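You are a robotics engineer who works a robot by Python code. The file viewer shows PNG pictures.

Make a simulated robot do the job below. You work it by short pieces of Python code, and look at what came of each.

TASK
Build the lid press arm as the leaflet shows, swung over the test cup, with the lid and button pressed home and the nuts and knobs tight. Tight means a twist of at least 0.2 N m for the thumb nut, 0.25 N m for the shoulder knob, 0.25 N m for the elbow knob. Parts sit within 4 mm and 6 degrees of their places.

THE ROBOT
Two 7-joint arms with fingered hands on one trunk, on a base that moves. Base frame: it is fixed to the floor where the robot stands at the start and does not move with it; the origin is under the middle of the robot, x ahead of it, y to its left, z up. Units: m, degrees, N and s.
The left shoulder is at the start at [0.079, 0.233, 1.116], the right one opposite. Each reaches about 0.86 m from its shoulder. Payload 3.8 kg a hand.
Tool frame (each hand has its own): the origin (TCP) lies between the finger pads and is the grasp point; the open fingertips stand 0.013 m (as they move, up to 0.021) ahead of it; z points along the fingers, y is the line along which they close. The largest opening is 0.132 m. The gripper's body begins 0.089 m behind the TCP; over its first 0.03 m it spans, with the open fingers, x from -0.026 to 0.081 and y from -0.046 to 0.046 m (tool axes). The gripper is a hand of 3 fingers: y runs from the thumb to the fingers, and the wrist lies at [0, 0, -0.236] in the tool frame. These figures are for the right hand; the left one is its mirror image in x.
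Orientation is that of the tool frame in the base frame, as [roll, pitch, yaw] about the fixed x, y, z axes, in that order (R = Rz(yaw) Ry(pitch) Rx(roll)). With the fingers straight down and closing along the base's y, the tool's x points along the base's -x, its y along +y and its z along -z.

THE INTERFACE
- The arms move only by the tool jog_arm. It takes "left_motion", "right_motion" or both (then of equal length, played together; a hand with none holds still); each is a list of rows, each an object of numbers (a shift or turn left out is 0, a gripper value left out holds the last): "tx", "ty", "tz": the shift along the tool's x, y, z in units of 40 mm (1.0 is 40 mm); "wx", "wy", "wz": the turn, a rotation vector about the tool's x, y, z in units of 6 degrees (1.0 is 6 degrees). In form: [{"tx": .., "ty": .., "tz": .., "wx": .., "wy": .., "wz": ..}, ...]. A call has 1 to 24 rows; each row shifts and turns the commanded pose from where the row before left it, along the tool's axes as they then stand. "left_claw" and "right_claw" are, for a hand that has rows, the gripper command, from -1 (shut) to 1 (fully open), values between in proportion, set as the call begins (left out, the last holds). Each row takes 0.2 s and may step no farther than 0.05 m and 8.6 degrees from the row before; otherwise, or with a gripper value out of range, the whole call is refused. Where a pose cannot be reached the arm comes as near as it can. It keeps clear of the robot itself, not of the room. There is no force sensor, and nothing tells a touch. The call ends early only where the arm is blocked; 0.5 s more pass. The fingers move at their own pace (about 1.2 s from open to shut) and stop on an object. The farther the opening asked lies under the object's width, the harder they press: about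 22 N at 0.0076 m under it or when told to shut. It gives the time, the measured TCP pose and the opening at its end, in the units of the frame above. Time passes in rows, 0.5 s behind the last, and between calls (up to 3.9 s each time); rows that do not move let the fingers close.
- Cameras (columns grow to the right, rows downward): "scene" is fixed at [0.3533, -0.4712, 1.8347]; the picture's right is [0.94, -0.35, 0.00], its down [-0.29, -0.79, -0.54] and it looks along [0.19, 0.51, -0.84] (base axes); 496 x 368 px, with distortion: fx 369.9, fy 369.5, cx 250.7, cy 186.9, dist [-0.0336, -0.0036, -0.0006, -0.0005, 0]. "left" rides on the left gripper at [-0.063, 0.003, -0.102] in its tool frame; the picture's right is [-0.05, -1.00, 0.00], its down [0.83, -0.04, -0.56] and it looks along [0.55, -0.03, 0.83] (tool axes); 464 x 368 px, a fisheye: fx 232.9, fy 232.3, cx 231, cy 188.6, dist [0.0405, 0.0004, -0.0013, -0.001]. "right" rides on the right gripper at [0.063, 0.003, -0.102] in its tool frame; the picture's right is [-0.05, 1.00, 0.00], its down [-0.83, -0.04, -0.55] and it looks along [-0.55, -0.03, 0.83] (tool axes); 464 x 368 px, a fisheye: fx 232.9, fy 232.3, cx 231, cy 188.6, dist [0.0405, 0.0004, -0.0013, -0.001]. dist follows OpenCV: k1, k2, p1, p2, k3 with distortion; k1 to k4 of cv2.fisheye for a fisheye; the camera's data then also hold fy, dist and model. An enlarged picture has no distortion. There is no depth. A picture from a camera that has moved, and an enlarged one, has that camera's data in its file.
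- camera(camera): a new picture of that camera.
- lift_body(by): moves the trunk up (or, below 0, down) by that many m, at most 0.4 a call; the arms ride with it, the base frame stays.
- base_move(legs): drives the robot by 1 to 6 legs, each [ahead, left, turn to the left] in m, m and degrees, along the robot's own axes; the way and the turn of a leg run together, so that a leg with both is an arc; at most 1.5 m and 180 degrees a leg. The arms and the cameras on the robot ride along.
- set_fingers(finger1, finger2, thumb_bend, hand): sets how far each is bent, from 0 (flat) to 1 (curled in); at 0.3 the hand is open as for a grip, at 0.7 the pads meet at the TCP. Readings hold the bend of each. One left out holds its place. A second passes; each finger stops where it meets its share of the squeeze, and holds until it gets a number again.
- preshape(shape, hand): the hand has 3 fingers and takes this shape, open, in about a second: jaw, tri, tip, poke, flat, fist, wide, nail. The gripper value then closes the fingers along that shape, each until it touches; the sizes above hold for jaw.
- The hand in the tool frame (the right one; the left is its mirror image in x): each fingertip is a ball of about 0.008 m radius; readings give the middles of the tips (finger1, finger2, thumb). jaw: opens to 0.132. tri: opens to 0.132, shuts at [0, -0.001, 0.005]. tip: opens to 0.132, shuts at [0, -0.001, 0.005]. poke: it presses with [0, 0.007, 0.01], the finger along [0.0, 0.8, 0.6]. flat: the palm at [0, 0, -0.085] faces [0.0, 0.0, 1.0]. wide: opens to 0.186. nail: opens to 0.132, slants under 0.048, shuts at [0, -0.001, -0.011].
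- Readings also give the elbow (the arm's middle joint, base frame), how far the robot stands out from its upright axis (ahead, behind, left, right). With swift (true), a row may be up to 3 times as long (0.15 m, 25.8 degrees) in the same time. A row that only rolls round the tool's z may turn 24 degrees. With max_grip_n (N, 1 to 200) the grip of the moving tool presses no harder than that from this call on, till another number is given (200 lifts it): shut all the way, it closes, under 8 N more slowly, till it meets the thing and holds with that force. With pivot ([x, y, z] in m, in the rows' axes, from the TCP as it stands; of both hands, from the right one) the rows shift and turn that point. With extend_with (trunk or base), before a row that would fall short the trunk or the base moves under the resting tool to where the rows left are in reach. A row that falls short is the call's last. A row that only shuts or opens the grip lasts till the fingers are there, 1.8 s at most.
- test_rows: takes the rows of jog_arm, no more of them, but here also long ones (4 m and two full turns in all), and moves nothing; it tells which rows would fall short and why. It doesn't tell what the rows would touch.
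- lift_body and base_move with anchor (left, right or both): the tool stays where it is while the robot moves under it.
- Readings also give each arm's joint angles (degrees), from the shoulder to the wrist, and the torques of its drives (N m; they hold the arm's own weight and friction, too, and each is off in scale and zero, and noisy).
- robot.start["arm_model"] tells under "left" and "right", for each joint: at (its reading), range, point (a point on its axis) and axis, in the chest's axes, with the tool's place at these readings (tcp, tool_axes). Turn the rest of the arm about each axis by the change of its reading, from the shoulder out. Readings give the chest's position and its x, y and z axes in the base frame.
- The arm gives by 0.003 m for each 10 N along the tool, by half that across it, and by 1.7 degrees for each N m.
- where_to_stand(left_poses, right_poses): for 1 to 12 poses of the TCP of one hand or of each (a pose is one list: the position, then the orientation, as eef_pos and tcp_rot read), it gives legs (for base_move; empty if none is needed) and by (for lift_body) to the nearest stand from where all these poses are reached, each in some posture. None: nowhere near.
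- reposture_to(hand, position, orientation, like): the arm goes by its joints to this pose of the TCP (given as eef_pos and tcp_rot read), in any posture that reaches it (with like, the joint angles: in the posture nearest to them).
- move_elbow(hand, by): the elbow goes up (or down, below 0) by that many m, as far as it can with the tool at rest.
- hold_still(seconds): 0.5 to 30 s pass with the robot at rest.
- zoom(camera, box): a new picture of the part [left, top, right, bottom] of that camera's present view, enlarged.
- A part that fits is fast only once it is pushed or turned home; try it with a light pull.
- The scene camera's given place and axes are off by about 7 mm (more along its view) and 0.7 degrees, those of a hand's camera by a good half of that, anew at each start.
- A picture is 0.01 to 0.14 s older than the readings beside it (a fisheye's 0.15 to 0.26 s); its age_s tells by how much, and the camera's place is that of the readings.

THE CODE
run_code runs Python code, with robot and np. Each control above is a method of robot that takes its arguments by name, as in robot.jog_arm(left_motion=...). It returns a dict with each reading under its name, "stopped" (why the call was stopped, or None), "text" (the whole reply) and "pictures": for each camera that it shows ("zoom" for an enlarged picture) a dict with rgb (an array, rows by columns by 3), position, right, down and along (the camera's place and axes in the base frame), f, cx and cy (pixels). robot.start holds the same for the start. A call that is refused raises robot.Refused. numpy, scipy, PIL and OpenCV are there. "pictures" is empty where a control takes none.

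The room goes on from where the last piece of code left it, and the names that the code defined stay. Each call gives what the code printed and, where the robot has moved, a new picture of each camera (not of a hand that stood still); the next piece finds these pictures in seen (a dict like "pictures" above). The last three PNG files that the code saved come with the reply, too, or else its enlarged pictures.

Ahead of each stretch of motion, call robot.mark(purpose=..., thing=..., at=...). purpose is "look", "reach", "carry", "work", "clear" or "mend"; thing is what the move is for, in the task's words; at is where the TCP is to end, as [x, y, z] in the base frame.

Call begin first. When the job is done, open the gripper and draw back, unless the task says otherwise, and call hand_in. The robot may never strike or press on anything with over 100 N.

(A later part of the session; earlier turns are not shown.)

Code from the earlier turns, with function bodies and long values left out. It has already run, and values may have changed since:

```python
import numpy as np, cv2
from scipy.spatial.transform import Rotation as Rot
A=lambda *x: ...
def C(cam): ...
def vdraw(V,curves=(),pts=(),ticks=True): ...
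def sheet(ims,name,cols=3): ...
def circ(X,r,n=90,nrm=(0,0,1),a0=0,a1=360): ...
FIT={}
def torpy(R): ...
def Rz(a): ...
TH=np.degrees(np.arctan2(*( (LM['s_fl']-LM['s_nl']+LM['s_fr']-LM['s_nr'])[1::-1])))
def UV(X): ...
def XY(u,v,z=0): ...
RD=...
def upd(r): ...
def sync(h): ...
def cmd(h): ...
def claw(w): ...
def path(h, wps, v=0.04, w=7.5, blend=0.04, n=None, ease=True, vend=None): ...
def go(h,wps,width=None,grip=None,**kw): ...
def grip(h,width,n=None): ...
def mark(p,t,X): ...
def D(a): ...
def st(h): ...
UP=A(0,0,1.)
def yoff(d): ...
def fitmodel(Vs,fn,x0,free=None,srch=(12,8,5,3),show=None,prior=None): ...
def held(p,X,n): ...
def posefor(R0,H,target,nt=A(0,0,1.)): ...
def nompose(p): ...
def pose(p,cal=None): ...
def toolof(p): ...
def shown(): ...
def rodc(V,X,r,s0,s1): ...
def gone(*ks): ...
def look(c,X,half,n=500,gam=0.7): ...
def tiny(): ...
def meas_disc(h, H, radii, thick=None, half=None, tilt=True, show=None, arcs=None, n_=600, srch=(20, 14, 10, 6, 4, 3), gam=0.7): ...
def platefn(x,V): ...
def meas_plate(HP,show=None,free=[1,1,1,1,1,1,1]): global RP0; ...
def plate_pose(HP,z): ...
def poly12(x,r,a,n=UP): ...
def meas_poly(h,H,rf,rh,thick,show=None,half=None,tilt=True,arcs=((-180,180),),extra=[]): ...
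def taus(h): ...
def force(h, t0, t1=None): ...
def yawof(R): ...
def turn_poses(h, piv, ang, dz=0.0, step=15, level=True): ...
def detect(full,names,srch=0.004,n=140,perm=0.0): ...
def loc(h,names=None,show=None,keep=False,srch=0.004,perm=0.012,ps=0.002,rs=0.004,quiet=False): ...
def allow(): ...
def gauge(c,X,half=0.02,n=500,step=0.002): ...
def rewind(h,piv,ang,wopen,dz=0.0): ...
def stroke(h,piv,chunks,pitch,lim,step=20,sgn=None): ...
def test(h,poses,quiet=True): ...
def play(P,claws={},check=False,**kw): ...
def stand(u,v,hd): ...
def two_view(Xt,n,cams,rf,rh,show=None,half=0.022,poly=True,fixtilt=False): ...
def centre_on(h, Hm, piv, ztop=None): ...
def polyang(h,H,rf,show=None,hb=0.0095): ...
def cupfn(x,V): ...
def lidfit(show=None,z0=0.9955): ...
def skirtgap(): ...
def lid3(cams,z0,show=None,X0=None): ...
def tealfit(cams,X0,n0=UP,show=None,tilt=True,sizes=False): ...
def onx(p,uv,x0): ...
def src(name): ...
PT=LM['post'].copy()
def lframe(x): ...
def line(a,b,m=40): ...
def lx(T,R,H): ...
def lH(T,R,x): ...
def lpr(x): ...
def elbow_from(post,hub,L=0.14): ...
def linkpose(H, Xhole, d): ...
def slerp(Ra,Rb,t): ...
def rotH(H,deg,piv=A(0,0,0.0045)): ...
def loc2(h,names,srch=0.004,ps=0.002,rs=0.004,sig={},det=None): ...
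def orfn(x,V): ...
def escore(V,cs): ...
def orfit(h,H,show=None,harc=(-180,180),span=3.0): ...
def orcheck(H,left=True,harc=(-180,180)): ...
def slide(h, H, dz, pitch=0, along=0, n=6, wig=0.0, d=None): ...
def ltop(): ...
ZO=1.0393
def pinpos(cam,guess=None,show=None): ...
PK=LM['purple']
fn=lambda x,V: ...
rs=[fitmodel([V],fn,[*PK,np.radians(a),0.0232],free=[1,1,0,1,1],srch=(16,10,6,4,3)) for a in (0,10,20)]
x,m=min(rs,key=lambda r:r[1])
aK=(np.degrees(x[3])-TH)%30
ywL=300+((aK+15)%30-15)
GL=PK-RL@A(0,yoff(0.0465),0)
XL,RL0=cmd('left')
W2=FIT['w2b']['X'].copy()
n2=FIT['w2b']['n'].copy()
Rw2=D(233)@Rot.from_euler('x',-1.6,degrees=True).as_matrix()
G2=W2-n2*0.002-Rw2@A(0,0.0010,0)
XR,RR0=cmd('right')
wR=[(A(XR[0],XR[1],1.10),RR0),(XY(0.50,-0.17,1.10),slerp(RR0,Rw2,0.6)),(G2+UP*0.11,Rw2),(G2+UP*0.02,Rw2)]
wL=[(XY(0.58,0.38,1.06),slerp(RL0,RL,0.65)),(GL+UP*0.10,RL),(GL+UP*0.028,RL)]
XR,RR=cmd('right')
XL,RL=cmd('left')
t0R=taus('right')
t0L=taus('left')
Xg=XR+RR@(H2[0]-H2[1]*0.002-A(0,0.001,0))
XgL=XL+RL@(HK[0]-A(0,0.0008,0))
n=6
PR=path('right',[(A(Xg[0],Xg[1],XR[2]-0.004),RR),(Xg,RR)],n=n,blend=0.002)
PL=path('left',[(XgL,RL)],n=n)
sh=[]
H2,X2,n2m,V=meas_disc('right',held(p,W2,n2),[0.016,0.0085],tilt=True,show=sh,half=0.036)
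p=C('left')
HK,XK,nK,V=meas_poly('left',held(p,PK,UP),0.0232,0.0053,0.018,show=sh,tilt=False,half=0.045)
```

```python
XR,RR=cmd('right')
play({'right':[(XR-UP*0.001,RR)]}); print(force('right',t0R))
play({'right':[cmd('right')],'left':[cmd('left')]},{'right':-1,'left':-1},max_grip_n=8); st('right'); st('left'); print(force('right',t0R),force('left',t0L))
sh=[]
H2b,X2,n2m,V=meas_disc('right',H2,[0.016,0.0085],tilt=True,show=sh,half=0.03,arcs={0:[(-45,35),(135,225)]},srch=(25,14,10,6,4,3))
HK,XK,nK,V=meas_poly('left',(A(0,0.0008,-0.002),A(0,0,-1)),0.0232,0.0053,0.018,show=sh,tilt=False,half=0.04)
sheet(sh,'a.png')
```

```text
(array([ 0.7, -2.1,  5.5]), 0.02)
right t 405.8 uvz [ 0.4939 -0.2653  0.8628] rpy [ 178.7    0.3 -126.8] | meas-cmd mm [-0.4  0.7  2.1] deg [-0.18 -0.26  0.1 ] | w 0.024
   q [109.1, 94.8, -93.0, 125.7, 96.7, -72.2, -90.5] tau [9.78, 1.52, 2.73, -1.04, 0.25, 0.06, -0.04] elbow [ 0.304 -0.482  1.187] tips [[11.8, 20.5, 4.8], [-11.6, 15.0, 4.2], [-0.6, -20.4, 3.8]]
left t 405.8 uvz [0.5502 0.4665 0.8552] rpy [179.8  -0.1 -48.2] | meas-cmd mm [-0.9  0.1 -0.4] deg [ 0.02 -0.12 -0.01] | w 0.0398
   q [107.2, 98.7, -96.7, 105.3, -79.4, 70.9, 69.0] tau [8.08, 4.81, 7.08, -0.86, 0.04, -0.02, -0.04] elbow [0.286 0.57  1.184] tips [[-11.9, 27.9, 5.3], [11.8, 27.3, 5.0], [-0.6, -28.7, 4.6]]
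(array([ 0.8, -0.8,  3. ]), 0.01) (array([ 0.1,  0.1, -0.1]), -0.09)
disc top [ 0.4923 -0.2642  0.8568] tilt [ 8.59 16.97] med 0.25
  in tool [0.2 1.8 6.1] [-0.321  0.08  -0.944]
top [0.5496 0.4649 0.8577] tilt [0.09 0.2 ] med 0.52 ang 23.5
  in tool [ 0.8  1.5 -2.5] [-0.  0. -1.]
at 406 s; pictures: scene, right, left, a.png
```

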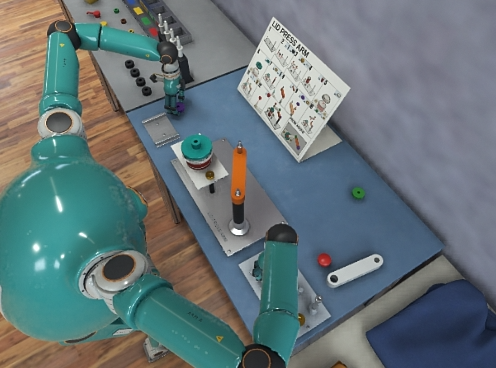

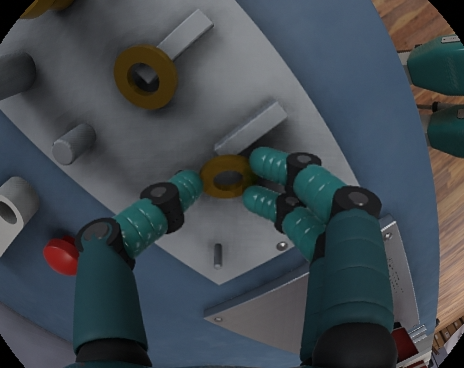

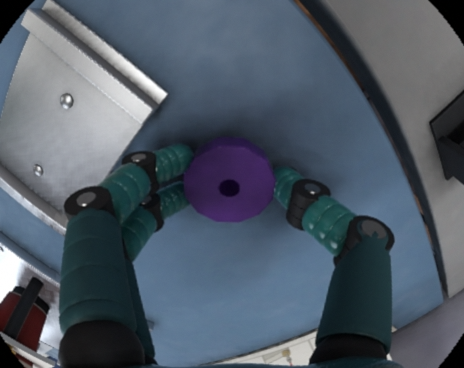

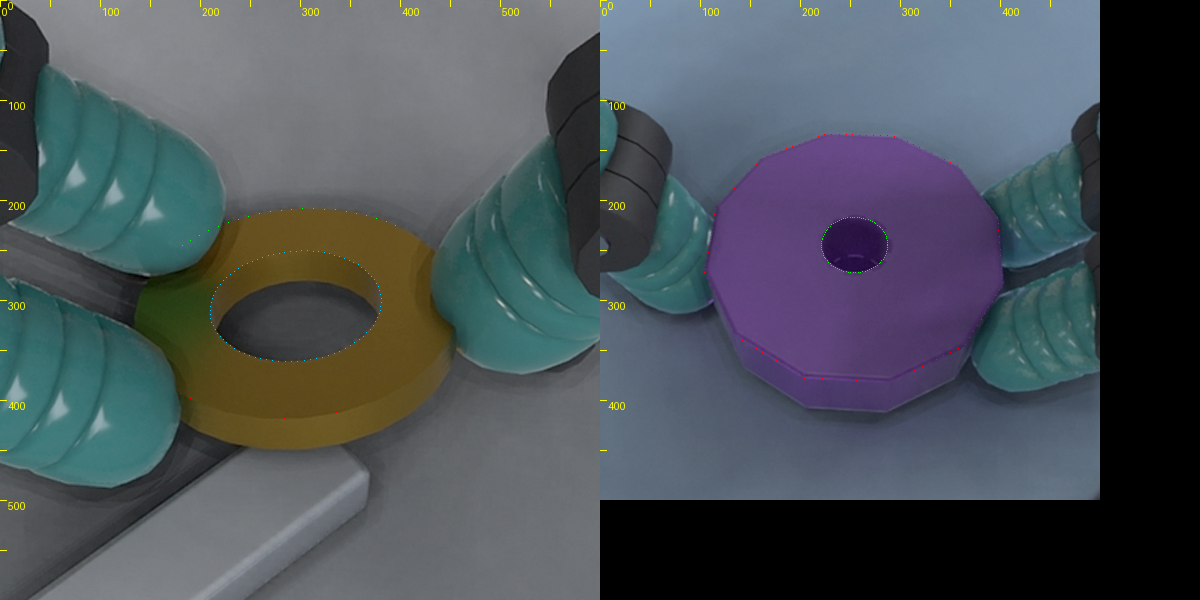

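```python
gone('purple')
XR,RR=cmd('right'); XL,RL=cmd('left')
mark('carry','washer and shoulder knob',PT+UP*0.015)
n=4
play({'right':path('right',[(XR+UP*0.014,RR)],n=n),'left':path('left',[(XL+UP*0.03,RL)],n=n)}); st('right'); st('left')
sh=[]
H2c,X2,n2m,V=meas_disc('right',H2b,[0.016,0.0085],tilt=True,show=sh,half=0.03,arcs={0:[(-45,35),(135,200)]},srch=(25,14,10,6,4,3))
HK,XK,nK,V=meas_poly('left',HK,0.0232,0.0053,0.018,show=sh,tilt=True,half=0.04)
sheet(sh,'a.png')
```

```text
right t 407.0 uvz [ 0.4932 -0.2646  0.8748] rpy [ 178.4    0.3 -126.9] | meas-cmd mm [-1.1  1.4  0.1] deg [ 0.03 -0.05  0.01] | w 0.0233
   q [110.2, 95.4, -91.9, 125.8, 98.4, -73.9, -90.9] tau [13.22, 1.96, 3.67, -1.51, 0.07, -0.02, -0.02] elbow [ 0.3   -0.482  1.189] tips [[12.2, 19.8, 5.2], [-11.9, 17.0, 4.4], [0.0, -19.8, 4.4]]
left t 407.0 uvz [0.5515 0.4657 0.8847] rpy [179.9  -0.1 -48.2] | meas-cmd mm [ 0.5 -0.7 -0.9] deg [ 0.04 -0.22 -0.02] | w 0.0398
   q [109.4, 100.1, -94.3, 105.4, -77.9, 75.5, 68.6] tau [8.21, 3.5, 7.03, -1.21, 0.03, 0.03, -0.05] elbow [0.278 0.572 1.189] tips [[-11.9, 27.9, 5.3], [11.8, 27.3, 5.0], [-0.6, -28.7, 4.6]]
disc top [ 0.4912 -0.2628  0.8682] tilt [11.63 20.7 ] med 0.24
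  in tool [-0.1  2.5  6.7] [-0.396  0.083 -0.915]
top [0.5509 0.4641 0.8874] tilt [ 0.22 -0.81] med 0.25 ang 22.8
  in tool [ 0.8  1.5 -2.8] [ 0.016  0.009 -1.   ]
at 407 s; pictures: scene, right, left, a.png
```

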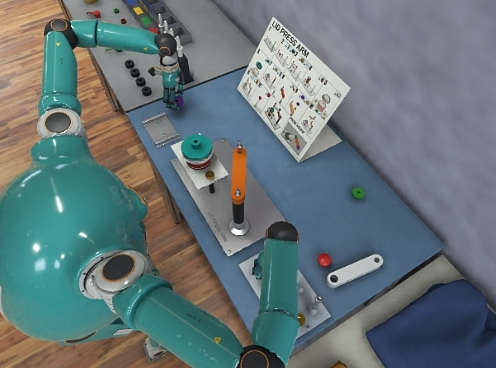

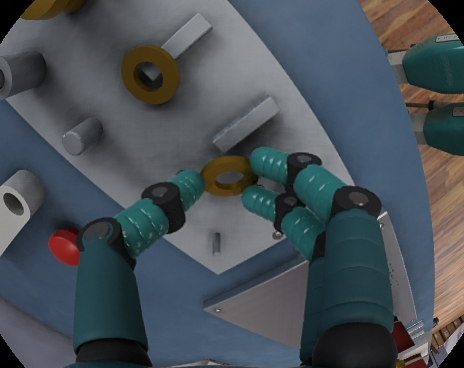

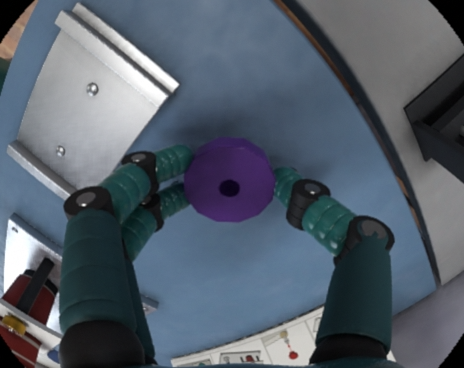

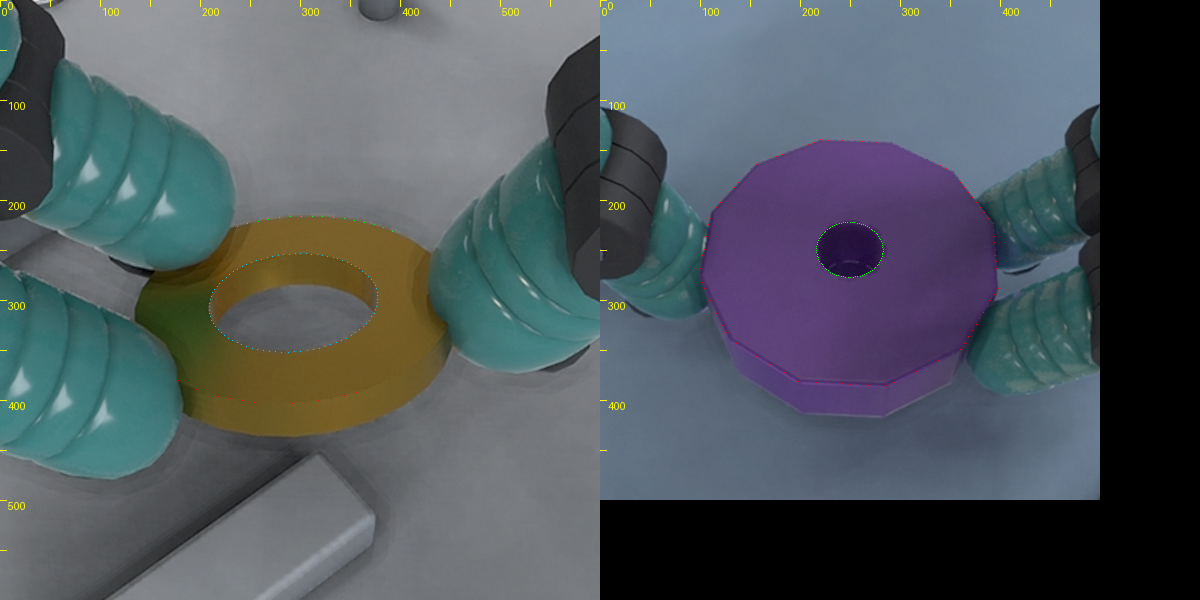

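```python
upd(robot.hold_still(seconds=1.5)); st('right')
sh=[]
H2d,X2,n2m,V=meas_disc('right',H2c,[0.016,0.0085],tilt=True,show=sh,half=0.03,arcs={0:[(-45,35),(135,200)]},srch=(25,14,10,6,4,3))
sheet(sh,'a.png')
```

```text
right t 408.5 uvz [ 0.4932 -0.2646  0.8747] rpy [ 178.4    0.3 -126.9] | meas-cmd mm [-1.1  1.4 -0. ] deg [ 0.03 -0.05  0.01] | w 0.0233
   q [110.2, 95.4, -92.0, 125.8, 98.4, -73.9, -90.9] tau [12.74, 1.35, 3.11, -1.12, -0.03, -0.01, -0.06] elbow [ 0.3   -0.482  1.189] tips [[12.2, 19.8, 5.2], [-11.9, 17.0, 4.4], [0.0, -19.8, 4.4]]
disc top [ 0.4911 -0.2628  0.8681] tilt [11.72 20.71] med 0.25
  in tool [-0.1  2.5  6.7] [-0.397  0.082 -0.914]
at 409 s; pictures: scene, a.png
```

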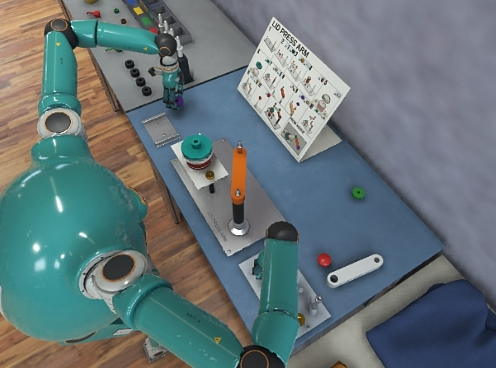

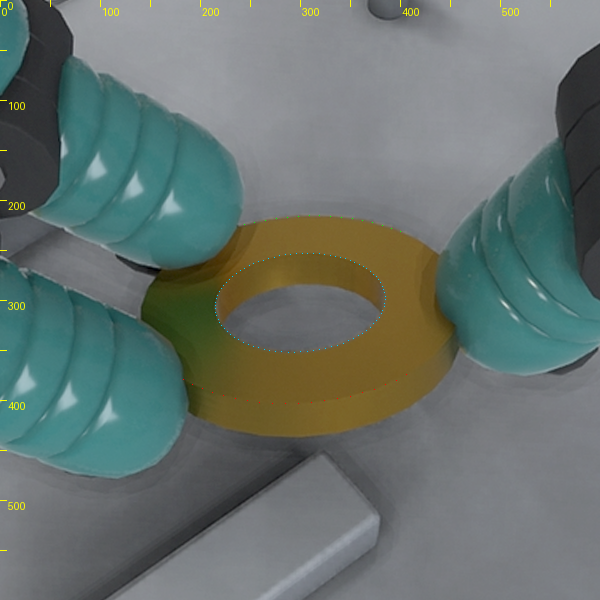

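```python
Hw=H2d
XR,RR=cmd('right'); XL,RL=cmd('left')
Xt,Rt=posefor(RR,Hw,PT+UP*0.013); print(torpy(Rz(-TH)@Rt))
RL2=D(345); XL2=XY(0.51,0.16,1.11)
wR=[(A(XR[0],XR[1],1.0),slerp(RR,Rt,0.35)),(XY(0.49,-0.17,1.10),slerp(RR,Rt,0.8)),(Xt+UP*0.025,Rt),(Xt,Rt)]
wL=[(A(XL[0],XL[1],1.0),slerp(RL,RL2,0.2)),(XY(0.53,0.33,1.10),slerp(RL,RL2,0.6)),(XL2,RL2)]
n=17
PR=path('right',wR,blend=0.04,n=n); PL=path('left',wL,blend=0.06,n=n)
for a,b in zip(PR,PL): print(UV(a[0]).round(3),UV(b[0]).round(3))
mark('carry','washer',Xt)
play({'right':PR,'left':PL},check=True); st('right'); st('left')
loc('right',keep=False); loc('left',keep=False)
sh=[]
Hw,Xw,nw,V=meas_disc('right',Hw,[0.016,0.0085],tilt=True,show=sh,half=0.03,arcs={0:[(-45,35),(135,200)]},srch=(25,14,10,6,4,3))
sh.append(vdraw(V,[circ(PT,0.004),circ(Xw,0.0085)]))
print((UV(Xw-PT)*1000).round(1))
sheet(sh,'a.png')
```

```text
[ 174.9049   23.3715 -127.6112]
[ 0.494 -0.266  0.881] [0.551 0.466 0.893]
[ 0.494 -0.266  0.899] [0.551 0.466 0.915]
[ 0.494 -0.266  0.923] [0.551 0.466 0.945]
[ 0.494 -0.266  0.947] [0.55  0.462 0.974]
[ 0.494 -0.265  0.971] [0.549 0.451 1.001]
[ 0.494 -0.26   0.994] [0.546 0.432 1.024]
[ 0.494 -0.249  1.015] [0.542 0.409 1.042]
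[ 0.493 -0.234  1.033] [0.539 0.385 1.06 ]
[ 0.492 -0.217  1.051] [0.535 0.361 1.076]
[ 0.491 -0.201  1.068] [0.531 0.335 1.089]
[ 0.491 -0.183  1.084] [0.527 0.307 1.098]
[ 0.491 -0.162  1.095] [0.524 0.278 1.103]
[ 0.492 -0.139  1.101] [0.52  0.248 1.105]
[ 0.493 -0.115  1.102] [0.517 0.219 1.107]
[ 0.494 -0.091  1.101] [0.513 0.189 1.108]
[ 0.495 -0.087  1.084] [0.511 0.167 1.11 ]
[ 0.495 -0.087  1.078] [0.51 0.16 1.11]
right t 412.4 uvz [ 0.494  -0.0869  1.0785] rpy [ 175.1   23.4 -127.7] | meas-cmd mm [-0.6  0.1  0.2] deg [-0.09 -0.14 -0.19] | w 0.0229
   q [132.2, 86.9, -75.9, 126.4, 119.2, -72.6, -72.5] tau [13.23, 0.13, 3.21, -3.99, 0.04, 0.33, -0.11] elbow [ 0.332 -0.445  1.248] tips [[11.8, 19.3, 4.6], [-11.9, 17.0, 4.4], [0.0, -19.8, 4.4]]
left t 412.4 uvz [0.5086 0.1609 1.1084] rpy [-179.7   -0.3  -15.4] | meas-cmd mm [-1.4  0.9 -1.6] deg [ 0.18 -0.38 -0.36] | w 0.0398
   q [142.5, 66.3, -82.3, 106.6, -56.1, 97.1, 147.4] tau [10.36, 2.06, 6.65, -1.75, 0.05, -0.08, -0.09] elbow [0.392 0.434 1.291] tips [[-11.9, 27.9, 5.3], [11.8, 27.3, 5.0], [-0.6, -28.7, 4.6]]
loc right corr [ 0.8 -0.5 -1.4] [ 0.01  0.02 -0.01] sd [0.4 0.6 0.4] s_fr:0.2 green:0.1 stR:0.1 
loc left corr [-1.8 -1.1  0.1] [0.12 0.08 0.03] sd [0.2 0.2 0.3] s_fl:0.2 s_nr:0.1 green:0.0 whB:0.1 whS:0.2 stR:0.0 stL:0.1 hub:0.0 
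disc top [ 0.4945 -0.0825  1.071 ] tilt [0.18 2.54] med 0.24
  in tool [-1.   2.6  7.4] [-0.43   0.102 -0.897]
[ 0.7  0.5 11.5]
at 412 s; pictures: scene, right, left, a.png
```

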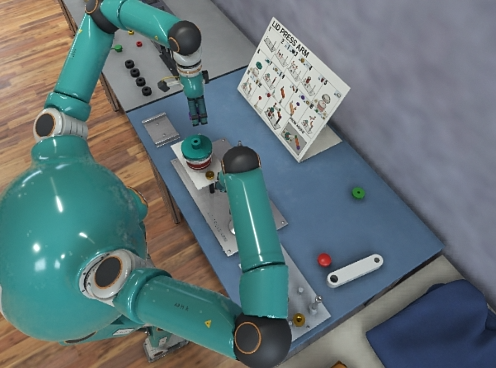

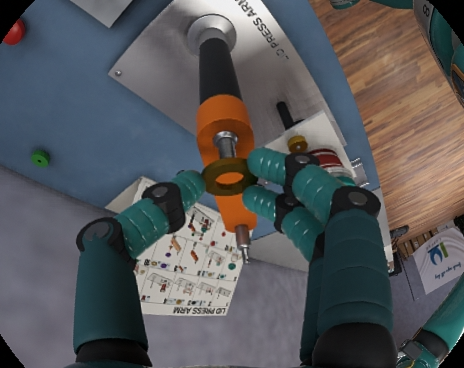

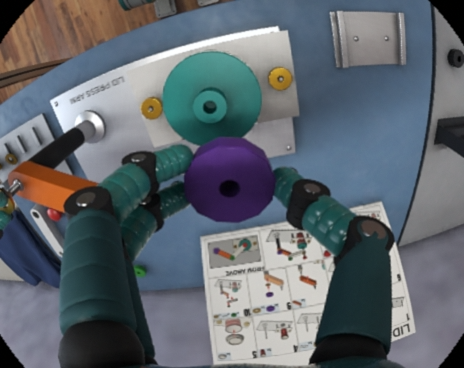

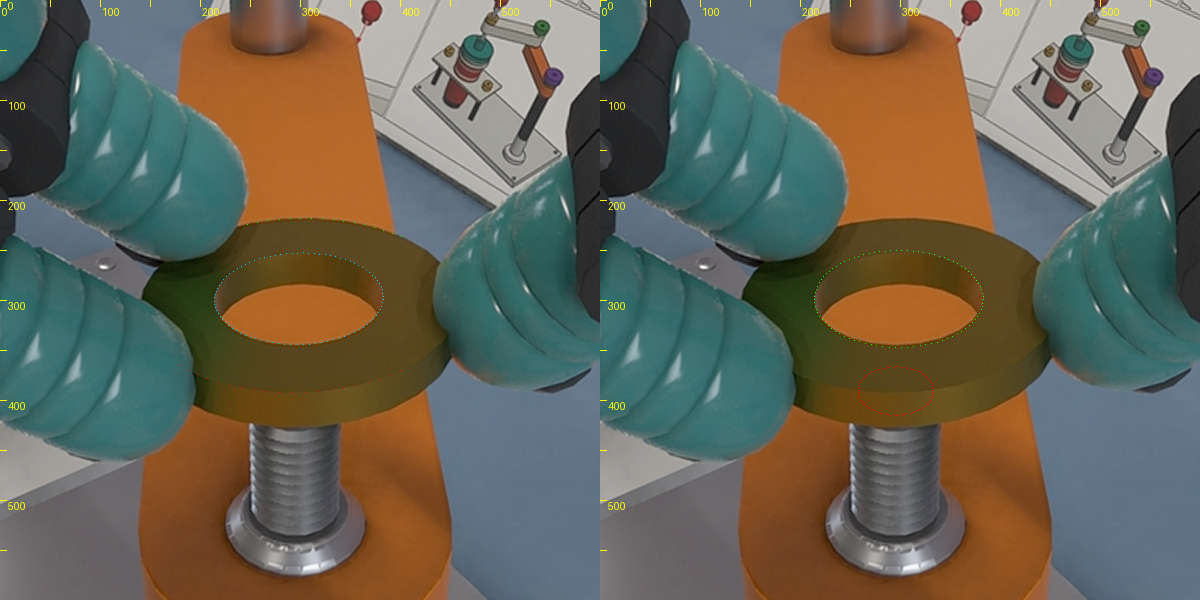

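```python
sync('right'); X,R=cmd('right'); t0=taus('right')
Xt=X+(A(PT[0],PT[1],1.0505)-Xw)
mark('carry','washer',Xt)
go('right',[(Xt+UP*0.016,R),(Xt,R)],v=0.008,blend=0.003); st('right'); print(force('right',t0))
loc('right',keep=False)
sh=[]
Hw,Xw,nw,V=meas_disc('right',Hw,[0.016,0.0085],tilt=True,show=sh,half=0.03,arcs={0:[(-45,35),(130,150)],1:[(-110,110)]},srch=(10,6,4,3))
print((UV(Xw-PT)*1000).round(1))
sh.append(look('left',PT-UP*0.01,0.04,n=600)['rgb'])
sheet(sh,'a.png')
```

```text
right t 413.7 uvz [ 0.4937 -0.0878  1.058 ] rpy [ 175.    23.4 -127.8] | meas-cmd mm [-0.4  0.2  1.4] deg [-0.01  0.04 -0.02] | w 0.0229
   q [129.8, 87.3, -76.6, 128.9, 116.6, -70.1, -71.7] tau [12.85, 0.27, 2.92, -3.19, -0.11, 0.44, 0.03] elbow [ 0.336 -0.448  1.24 ] tips [[11.8, 19.3, 4.6], [-11.9, 17.0, 4.4], [0.0, -19.8, 4.4]]
(array([-0.7, -1.5,  2. ]), 0.19)
loc right corr [ 1.   0.2 -0. ] [ 0.04 -0.    0.04] sd [0.3 0.6 0.4] s_fr:0.1 green:0.1 post:0.1 
disc top [ 0.4944 -0.0824  1.0518] tilt [0.23 2.15] med 0.25
  in tool [-1.2  2.6  7.6] [-0.426  0.099 -0.899]
[ 0.7  0.7 -7.6]
at 414 s; pictures: scene, right, a.png
```

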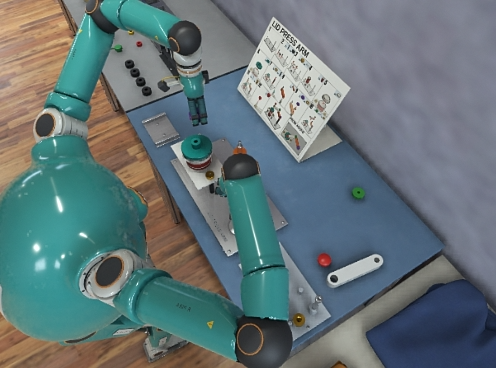

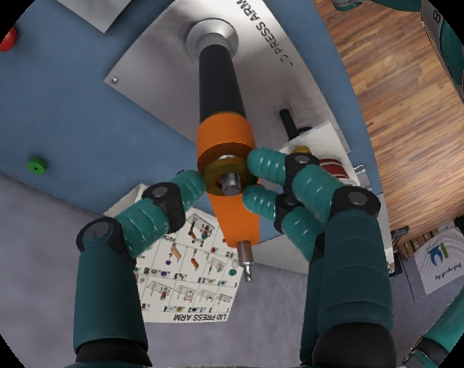

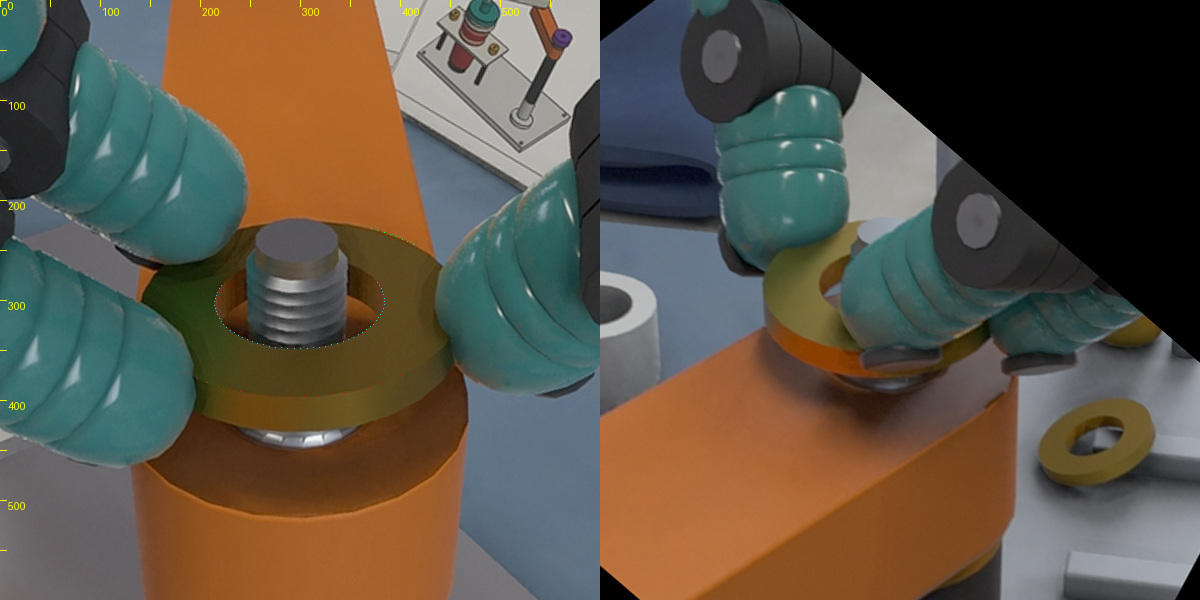

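```python
X,R=cmd('right')
play({'right':[(X+XY(-0.0006,-0.0006,-0.0015),R),(X+XY(-0.0007,-0.0007,-0.0028),R)]}); print(force('right',t0))
mark('clear','washer',XY(0.47,-0.27,1.05))
grip('right',0.05); st('right')
sh=[look('right',PT-UP*0.012,0.03,n=600)['rgb'],look('left',PT-UP*0.012,0.04,n=600)['rgb']]
sheet(sh,'a.png')
```

```text
(array([-0.9, -1.5,  2.1]), 0.14)
right t 415.6 uvz [ 0.493  -0.088   1.0574] rpy [ 175.    23.4 -127.8] | meas-cmd mm [-0.3  0.6  3.5] deg [ 0.01  0.02 -0.  ] | w 0.0498
   q [129.5, 87.6, -76.6, 129.2, 116.4, -69.9, -71.8] tau [13.35, -0.33, 3.13, -3.45, -0.05, 0.39, -0.02] elbow [ 0.33  -0.446  1.236] tips [[11.5, 31.6, 4.7], [-12.1, 32.2, 5.1], [-0.1, -33.5, 4.1]]
at 416 s; pictures: scene, right, a.png
```

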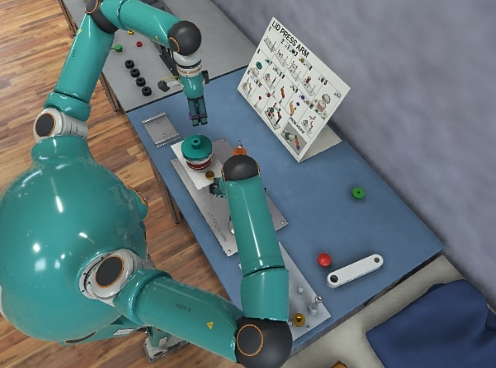

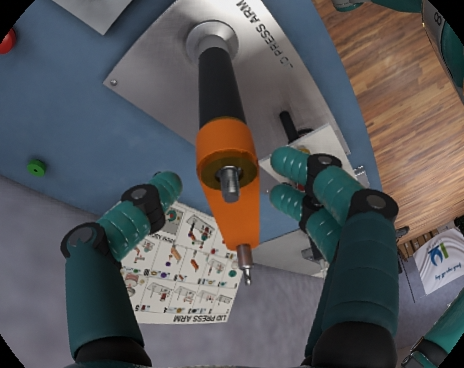

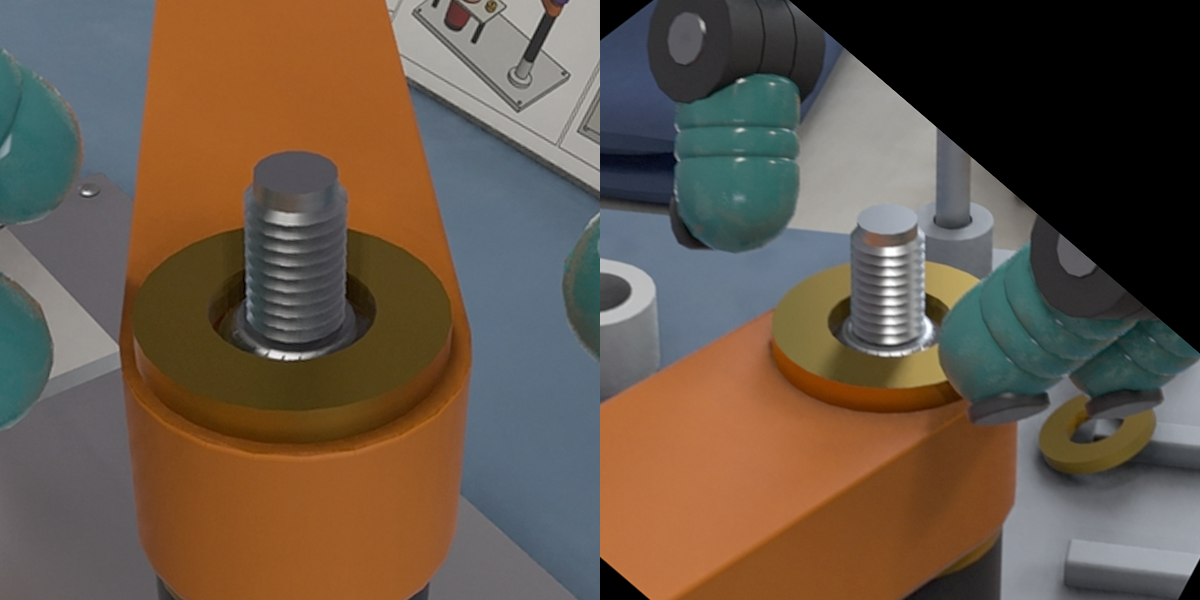

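```python
XR,RR=cmd('right'); XL,RL=cmd('left')
Ro=D(258)@Rot.from_euler('y',-18,degrees=True).as_matrix(); print(torpy(Rz(-TH)@Ro))
if torpy(Rz(-TH)@Ro)[1]<0: Ro=D(258)@Rot.from_euler('y',18,degrees=True).as_matrix()
Xo=XY(0.47,-0.27,1.035)
HK=(A(0.0008,0.0015,-0.0028),A(0.0,0.004,-1.))
XtL,RtL=posefor(D(350),HK,PT+UP*0.027)
n=13
PR=path('right',[(XR+UP*0.035+XY(-0.005,-0.01,0),RR),(XY(0.475,-0.19,1.08),slerp(RR,Ro,0.6)),(Xo,Ro)],n=9,blend=0.02); PR+= [PR[-1]]*(n-9)
PL=[(XL,RL)]*3+path('left',[(XtL+UP*0.028,RtL),(XtL,RtL)],n=n-3,blend=0.02)
for a,b in zip(PR,PL): print(UV(a[0]).round(3),UV(b[0]).round(3),'%.3f'%np.linalg.norm(a[0]-b[0]))
print(test('right',PR),test('left',PL))
```

```text
[-180.   18. -102.]
[ 0.492 -0.091  1.061] [0.51 0.16 1.11] 0.256
[ 0.489 -0.1    1.083] [0.51 0.16 1.11] 0.262
[ 0.485 -0.124  1.086] [0.51 0.16 1.11] 0.286
[ 0.48  -0.155  1.083] [0.509 0.152 1.11 ] 0.309
[ 0.476 -0.186  1.079] [0.508 0.127 1.11 ] 0.316
[ 0.473 -0.215  1.066] [0.505 0.094 1.11 ] 0.314
[ 0.472 -0.242  1.051] [0.503 0.061 1.111] 0.311
[ 0.47  -0.263  1.039] [0.501 0.028 1.111] 0.301
[ 0.47  -0.27   1.035] [ 0.499 -0.005  1.111] 0.277
[ 0.47  -0.27   1.035] [ 0.496 -0.038  1.111] 0.246
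[ 0.47  -0.27   1.035] [ 0.494 -0.071  1.111] 0.214
[ 0.47  -0.27   1.035] [ 0.493 -0.081  1.092] 0.198
[ 0.47  -0.27   1.035] [ 0.493 -0.081  1.084] 0.196
True True
at 416 s; pictures: scene
```

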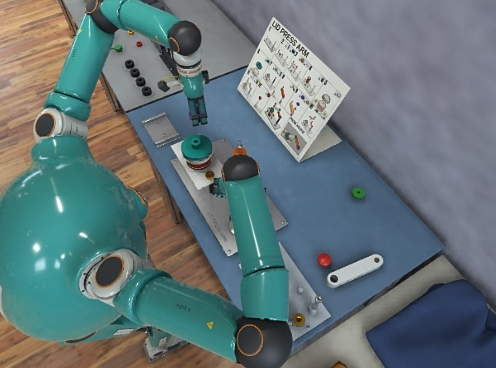

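```python
mark('carry','shoulder knob',XtL)
play({'right':PR,'left':PL}); st('right'); st('left')
loc('right',keep=False); loc('left',keep=False)
sh=[]
HK2,XK,nK,V=meas_poly('left',HK,0.0232,0.0053,0.018,show=sh,tilt=True,half=0.04)
print((UV(XK-PT)*1000).round(1))
V=look('right',PT+UP*0.008,0.04,n=500); sh.append(vdraw(V,[circ(PT,0.004),poly12(XK,0.0232,0)*0+circ(XK,0.0053,121),circ(XK,0.0236)]))
V=look('left',PT-UP*0.03,0.04,n=500); sh.append(vdraw(V,[circ(PT,0.004),circ(A(PT[0],PT[1],ZO),0.018),circ(A(PT[0],PT[1],ZO-0.024),0.018)]))
sheet(sh,'a.png')
```

```text
right t 418.5 uvz [ 0.4696 -0.2684  1.0364] rpy [-180.    18.2 -102.1] | meas-cmd mm [-0.4  1.6  1.4] deg [ 0.15 -0.04 -0.13] | w 0.0503
   q [117.8, 112.6, -74.8, 122.5, 125.3, -83.8, -129.5] tau [8.14, 0.29, 3.35, -2.9, 0.1, 0.23, -0.06] elbow [ 0.208 -0.501  1.208] tips [[11.5, 31.6, 4.7], [-11.5, 33.2, 4.9], [-0.1, -33.5, 4.1]]
left t 418.5 uvz [ 0.4907 -0.0812  1.082 ] rpy [-179.9   -0.2  -10.2] | meas-cmd mm [-2.6  0.2 -1.6] deg [ 0.26 -0.22 -0.22] | w 0.0398
   q [147.9, 26.2, -84.8, 79.1, -54.9, 89.9, 163.4] tau [11.75, 8.24, 6.06, -2.01, -0.07, -0.13, -0.03] elbow [0.435 0.211 1.301] tips [[-11.8, 27.5, 5.6], [11.8, 27.3, 5.0], [-0.6, -28.7, 4.6]]
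loc right corr [ 0.4  0.9 -0.8] [-0.14 -0.    0.04] sd [0.3 0.2 0.3] s_fl:0.1 s_nr:0.3 s_fr:0.4 t1:0.2 green:0.2 whB:0.0 
loc left corr [-0.8  0.3  0.7] [0.04 0.16 0.02] sd [0.2 0.3 0.2] s_nl:0.3 s_fl:0.2 s_nr:0.1 t1:0.2 green:0.0 bush:0.1 stR:0.1 
top [ 0.4902 -0.0825  1.0855] tilt [ 0.97 -0.64] med 0.22 ang 1.0
  in tool [ 0.9  1.5 -3. ] [ 0.019  0.007 -1.   ]
[-3.6  0.5 26. ]
at 419 s; pictures: scene, right, left, a.png
```

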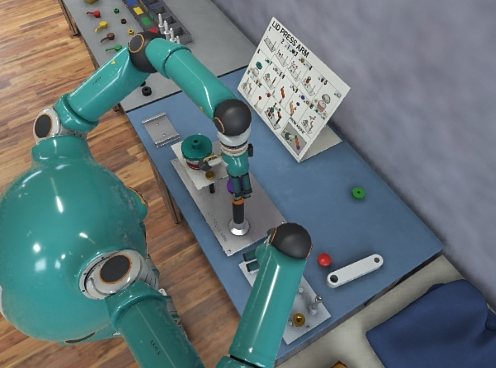

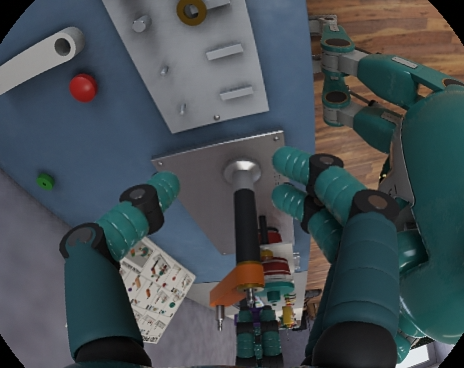

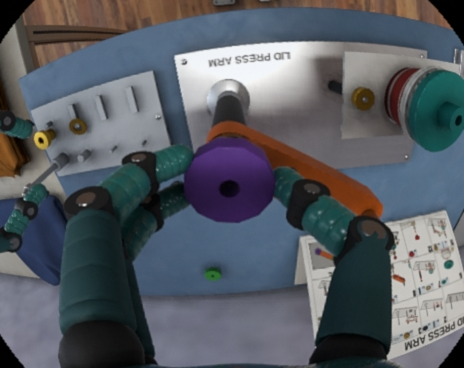

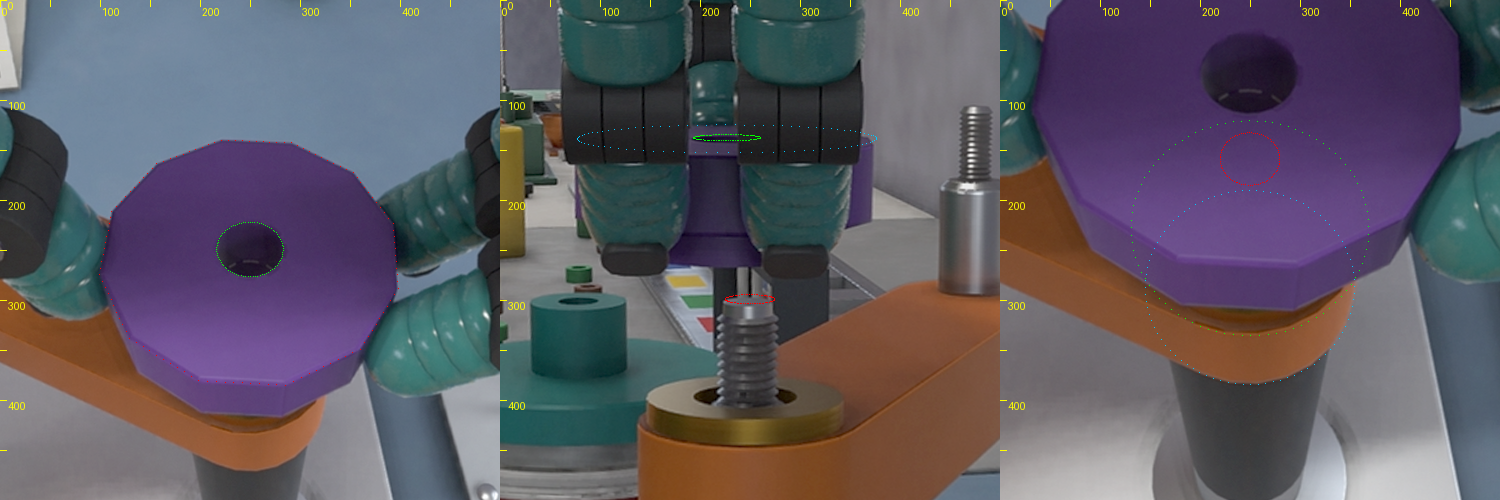

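```python
HK=HK2; sync('left'); X,R=cmd('left')
Xt,Rt=posefor(R,HK,PT+UP*0.0215)
go('left',[(Xt+UP*0.003,Rt),(Xt,Rt)],n=3,blend=0.001); st('left')
def kview(H,P0,rf=0.0232,rh=0.0053,h='left',o='right',tilt=True):
    loc(h,keep=False,quiet=True); loc(o,keep=False,quiet=True)
    sh=[]
    H2,XK,nK,V=meas_poly(h,H,rf,rh,0.018,show=sh,tilt=tilt,half=rf*1.72)
    print('off',(UV(XK-P0)*1000).round(1))
    sh.append(gauge(o,A(P0[0],P0[1],XK[2]-0.012),half=0.03,n=600,step=0.004))
    sheet(sh,'a.png'); return H2,XK,nK
HK2,XK,nK=kview(HK,PT)
```

```text
left t 419.4 uvz [ 0.4947 -0.0821  1.0768] rpy [179.6  -1.2 -10.2] | meas-cmd mm [ 1.6 -0.7 -1.2] deg [-0.06 -0.15  0.03] | w 0.0398
   q [147.6, 26.7, -85.1, 80.6, -56.1, 88.2, 164.0] tau [12.27, 7.23, 5.9, -2.37, -0.03, -0.03, -0.03] elbow [0.432 0.216 1.304] tips [[-11.8, 27.5, 5.6], [11.8, 27.3, 5.0], [-0.6, -28.7, 4.6]]
top [ 0.494  -0.0821  1.081 ] tilt [-0.09  0.12] med 0.24 ang 0.9
  in tool [ 0.9  1.5 -3. ] [ 0.021  0.007 -1.   ]
off [ 0.2  0.9 21.5]
at 419 s; pictures: scene, left, a.png
```

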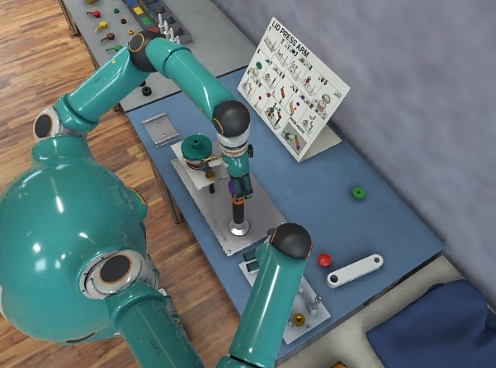

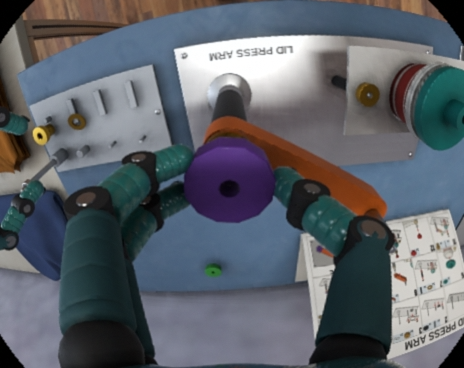

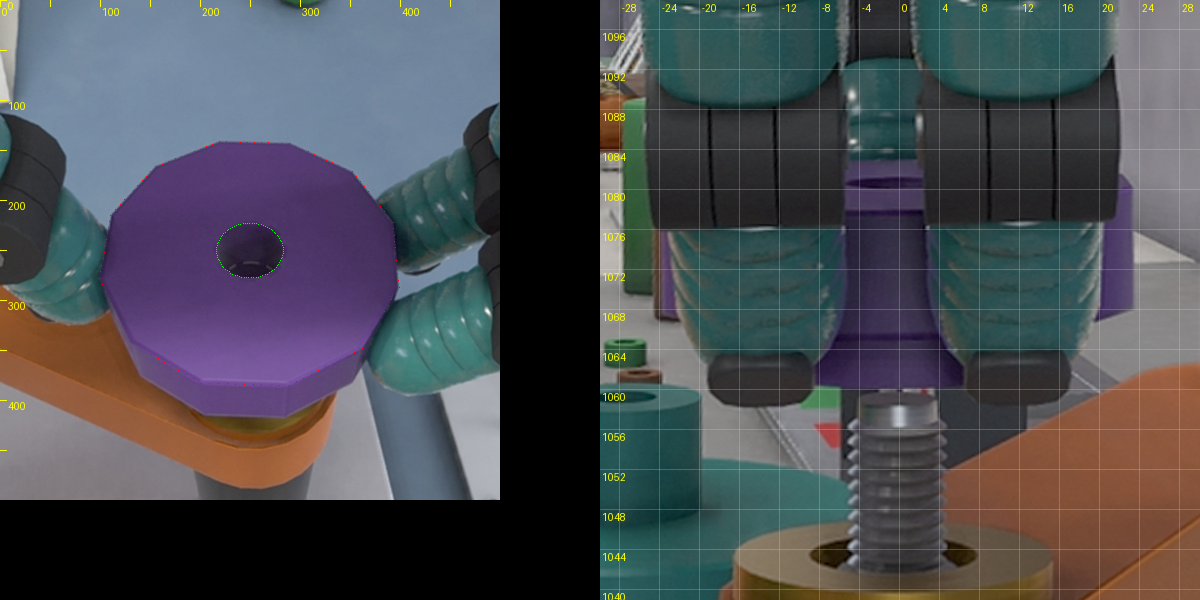

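```python
HK=HK2; X,R=cmd('left'); t0L=taus('left')
mark('carry','shoulder knob',X-UP*0.015)
dd=XY(0,-0.0009,0)
play({'left':[(X+dd-UP*0.001*k,R) for k in (0.5,2,4,6)]}); st('left'); print(force('left',t0L))
HK2,XK,nK=kview(HK,PT)
```

```text
left t 420.5 uvz [ 0.4943 -0.0824  1.0717] rpy [179.6  -1.2 -10.1] | meas-cmd mm [ 1.1 -0.1 -0.3] deg [-0.08 -0.16  0.08] | w 0.0398
   q [147.2, 26.6, -85.4, 81.0, -56.5, 87.6, 164.2] tau [12.55, 7.33, 5.73, -2.52, -0.02, -0.11, -0.03] elbow [0.435 0.212 1.296] tips [[-11.8, 27.5, 5.6], [11.8, 27.3, 5.0], [-0.6, -28.7, 4.6]]
(array([-0.1,  0.3, -0.1]), -0.0)
top [ 0.4941 -0.0834  1.0746] tilt [ 0.26 -0.01] med 0.27 ang 0.9
  in tool [ 0.9  1.4 -3.1] [ 0.026  0.007 -1.   ]
off [ 0.3 -0.4 15.1]
at 421 s; pictures: scene, left, a.png
```

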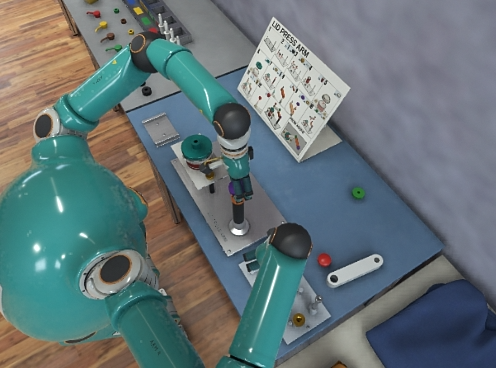

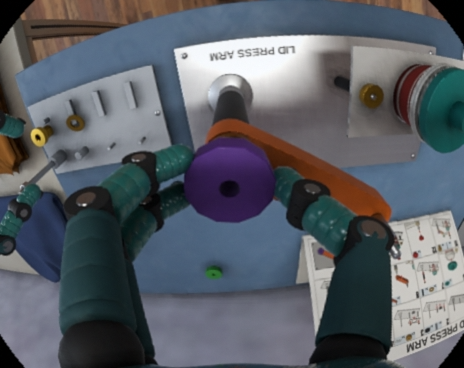

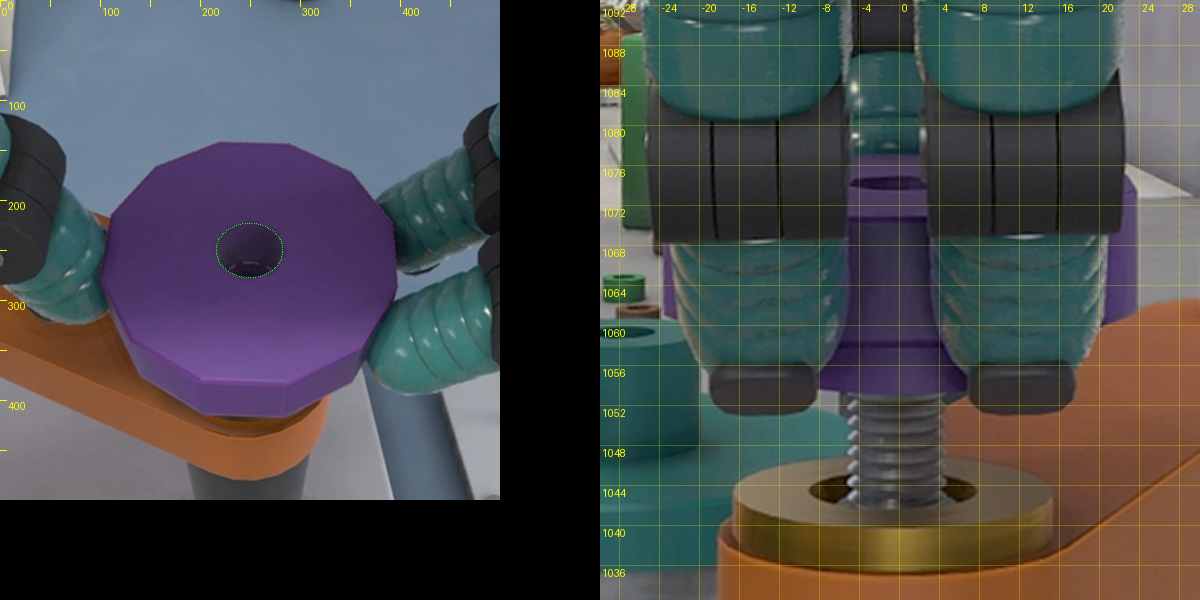

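```python
z0=RD['left_eef_pos'][2]
for k in range(3):
    X,R=cmd('left'); play({'left':[(X-UP*0.0015,R),(X-UP*0.003,R)]}); F=force('left',t0L)
    print(k,'dz',round((RD['left_eef_pos'][2]-z0)*1000,1),F)
    if F[0][2]>2.5: break
HK2,XK,nK=kview(HK,PT)
```

```text
0 dz -2.3 (array([-0.3,  0.2, -0.1]), -0.08)
1 dz -5.7 (array([-1.6,  1.5, -0.5]), -0.03)
2 dz -8.0 (array([-1.9,  1.7,  5.2]), 0.02)
top [ 0.4938 -0.0827  1.0676] tilt [0.5  0.02] med 0.26 ang 0.9
  in tool [ 0.7  1.  -3.7] [ 0.032  0.006 -0.999]
off [-0.   0.3  8.2]
at 422 s; pictures: scene, left, a.png
```

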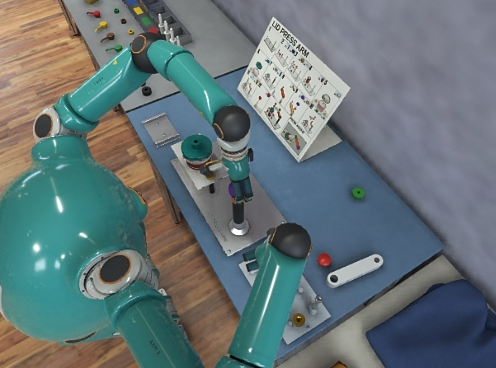

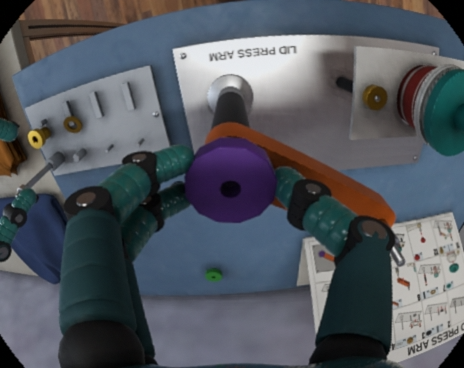

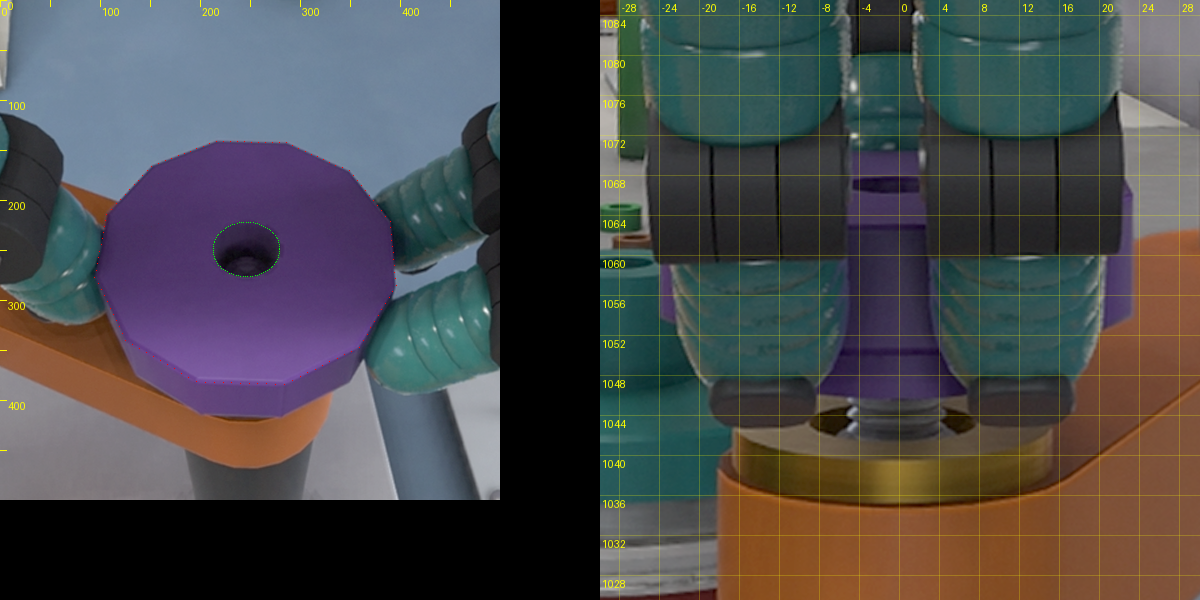

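```python
pivL=A(0.0007,0.0012,0.004)
mark('work','shoulder knob',cmd('left')[0])
def stroke2(h,piv,chunks,pitch,lim,step=20,level=True):
    tot=0
    for a in chunks:
        play({h:turn_poses(h,piv,a,dz=-pitch*a/360,step=step,level=level)}); tot+=a
        t=taus(h); print('  turned',tot,'j7',RD[h+'_joint angles'][6],'tau7',t[6],'w',RD[h+'_width'],force(h,t0L if h=='left' else t0R))
        if abs(t[6])>lim: return tot,True
    return tot,False
print(stroke2('left',pivL,[90,240],0.001,0.25,level=False)); st('left')
HK2,XK,nK=kview(HK2,PT)
pinpos('right');
```

```text
turned 90 j7 78.1 tau7 -0.16 w 0.0409 (array([-0.5,  2.8,  2.9]), 0.14)
  turned 330 j7 -158.6 tau7 -0.11 w 0.0406 (array([-0.9,  2. ,  3. ]), 0.1)
(330, False)
left t 426.5 uvz [ 0.4939 -0.0827  1.0626] rpy [179.2  -1.1  19.7] | meas-cmd mm [1.3 0.1 0.6] deg [-0.37 -0.16 -0.14] | w 0.0406
   q [132.8, 22.1, -64.1, 81.0, -74.2, 102.8, -158.6] tau [11.46, 5.9, 5.69, -0.93, -0.44, -0.49, -0.11] elbow [0.468 0.206 1.225] tips [[-11.6, 27.3, 4.6], [11.8, 27.3, 5.0], [-0.6, -28.7, 4.6]]
top [ 0.4936 -0.0829  1.0664] tilt [0.41 0.01] med 0.26 ang 2.7
  in tool [ 0.5  0.8 -4.5] [ 0.023  0.015 -1.   ]
off [-0.2  0.1  6.9]
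right pin [0.568  0.0357 1.0396] az 57.96 to hub 139.4 med 1.08
at 426 s; pictures: scene, left, a.png
```

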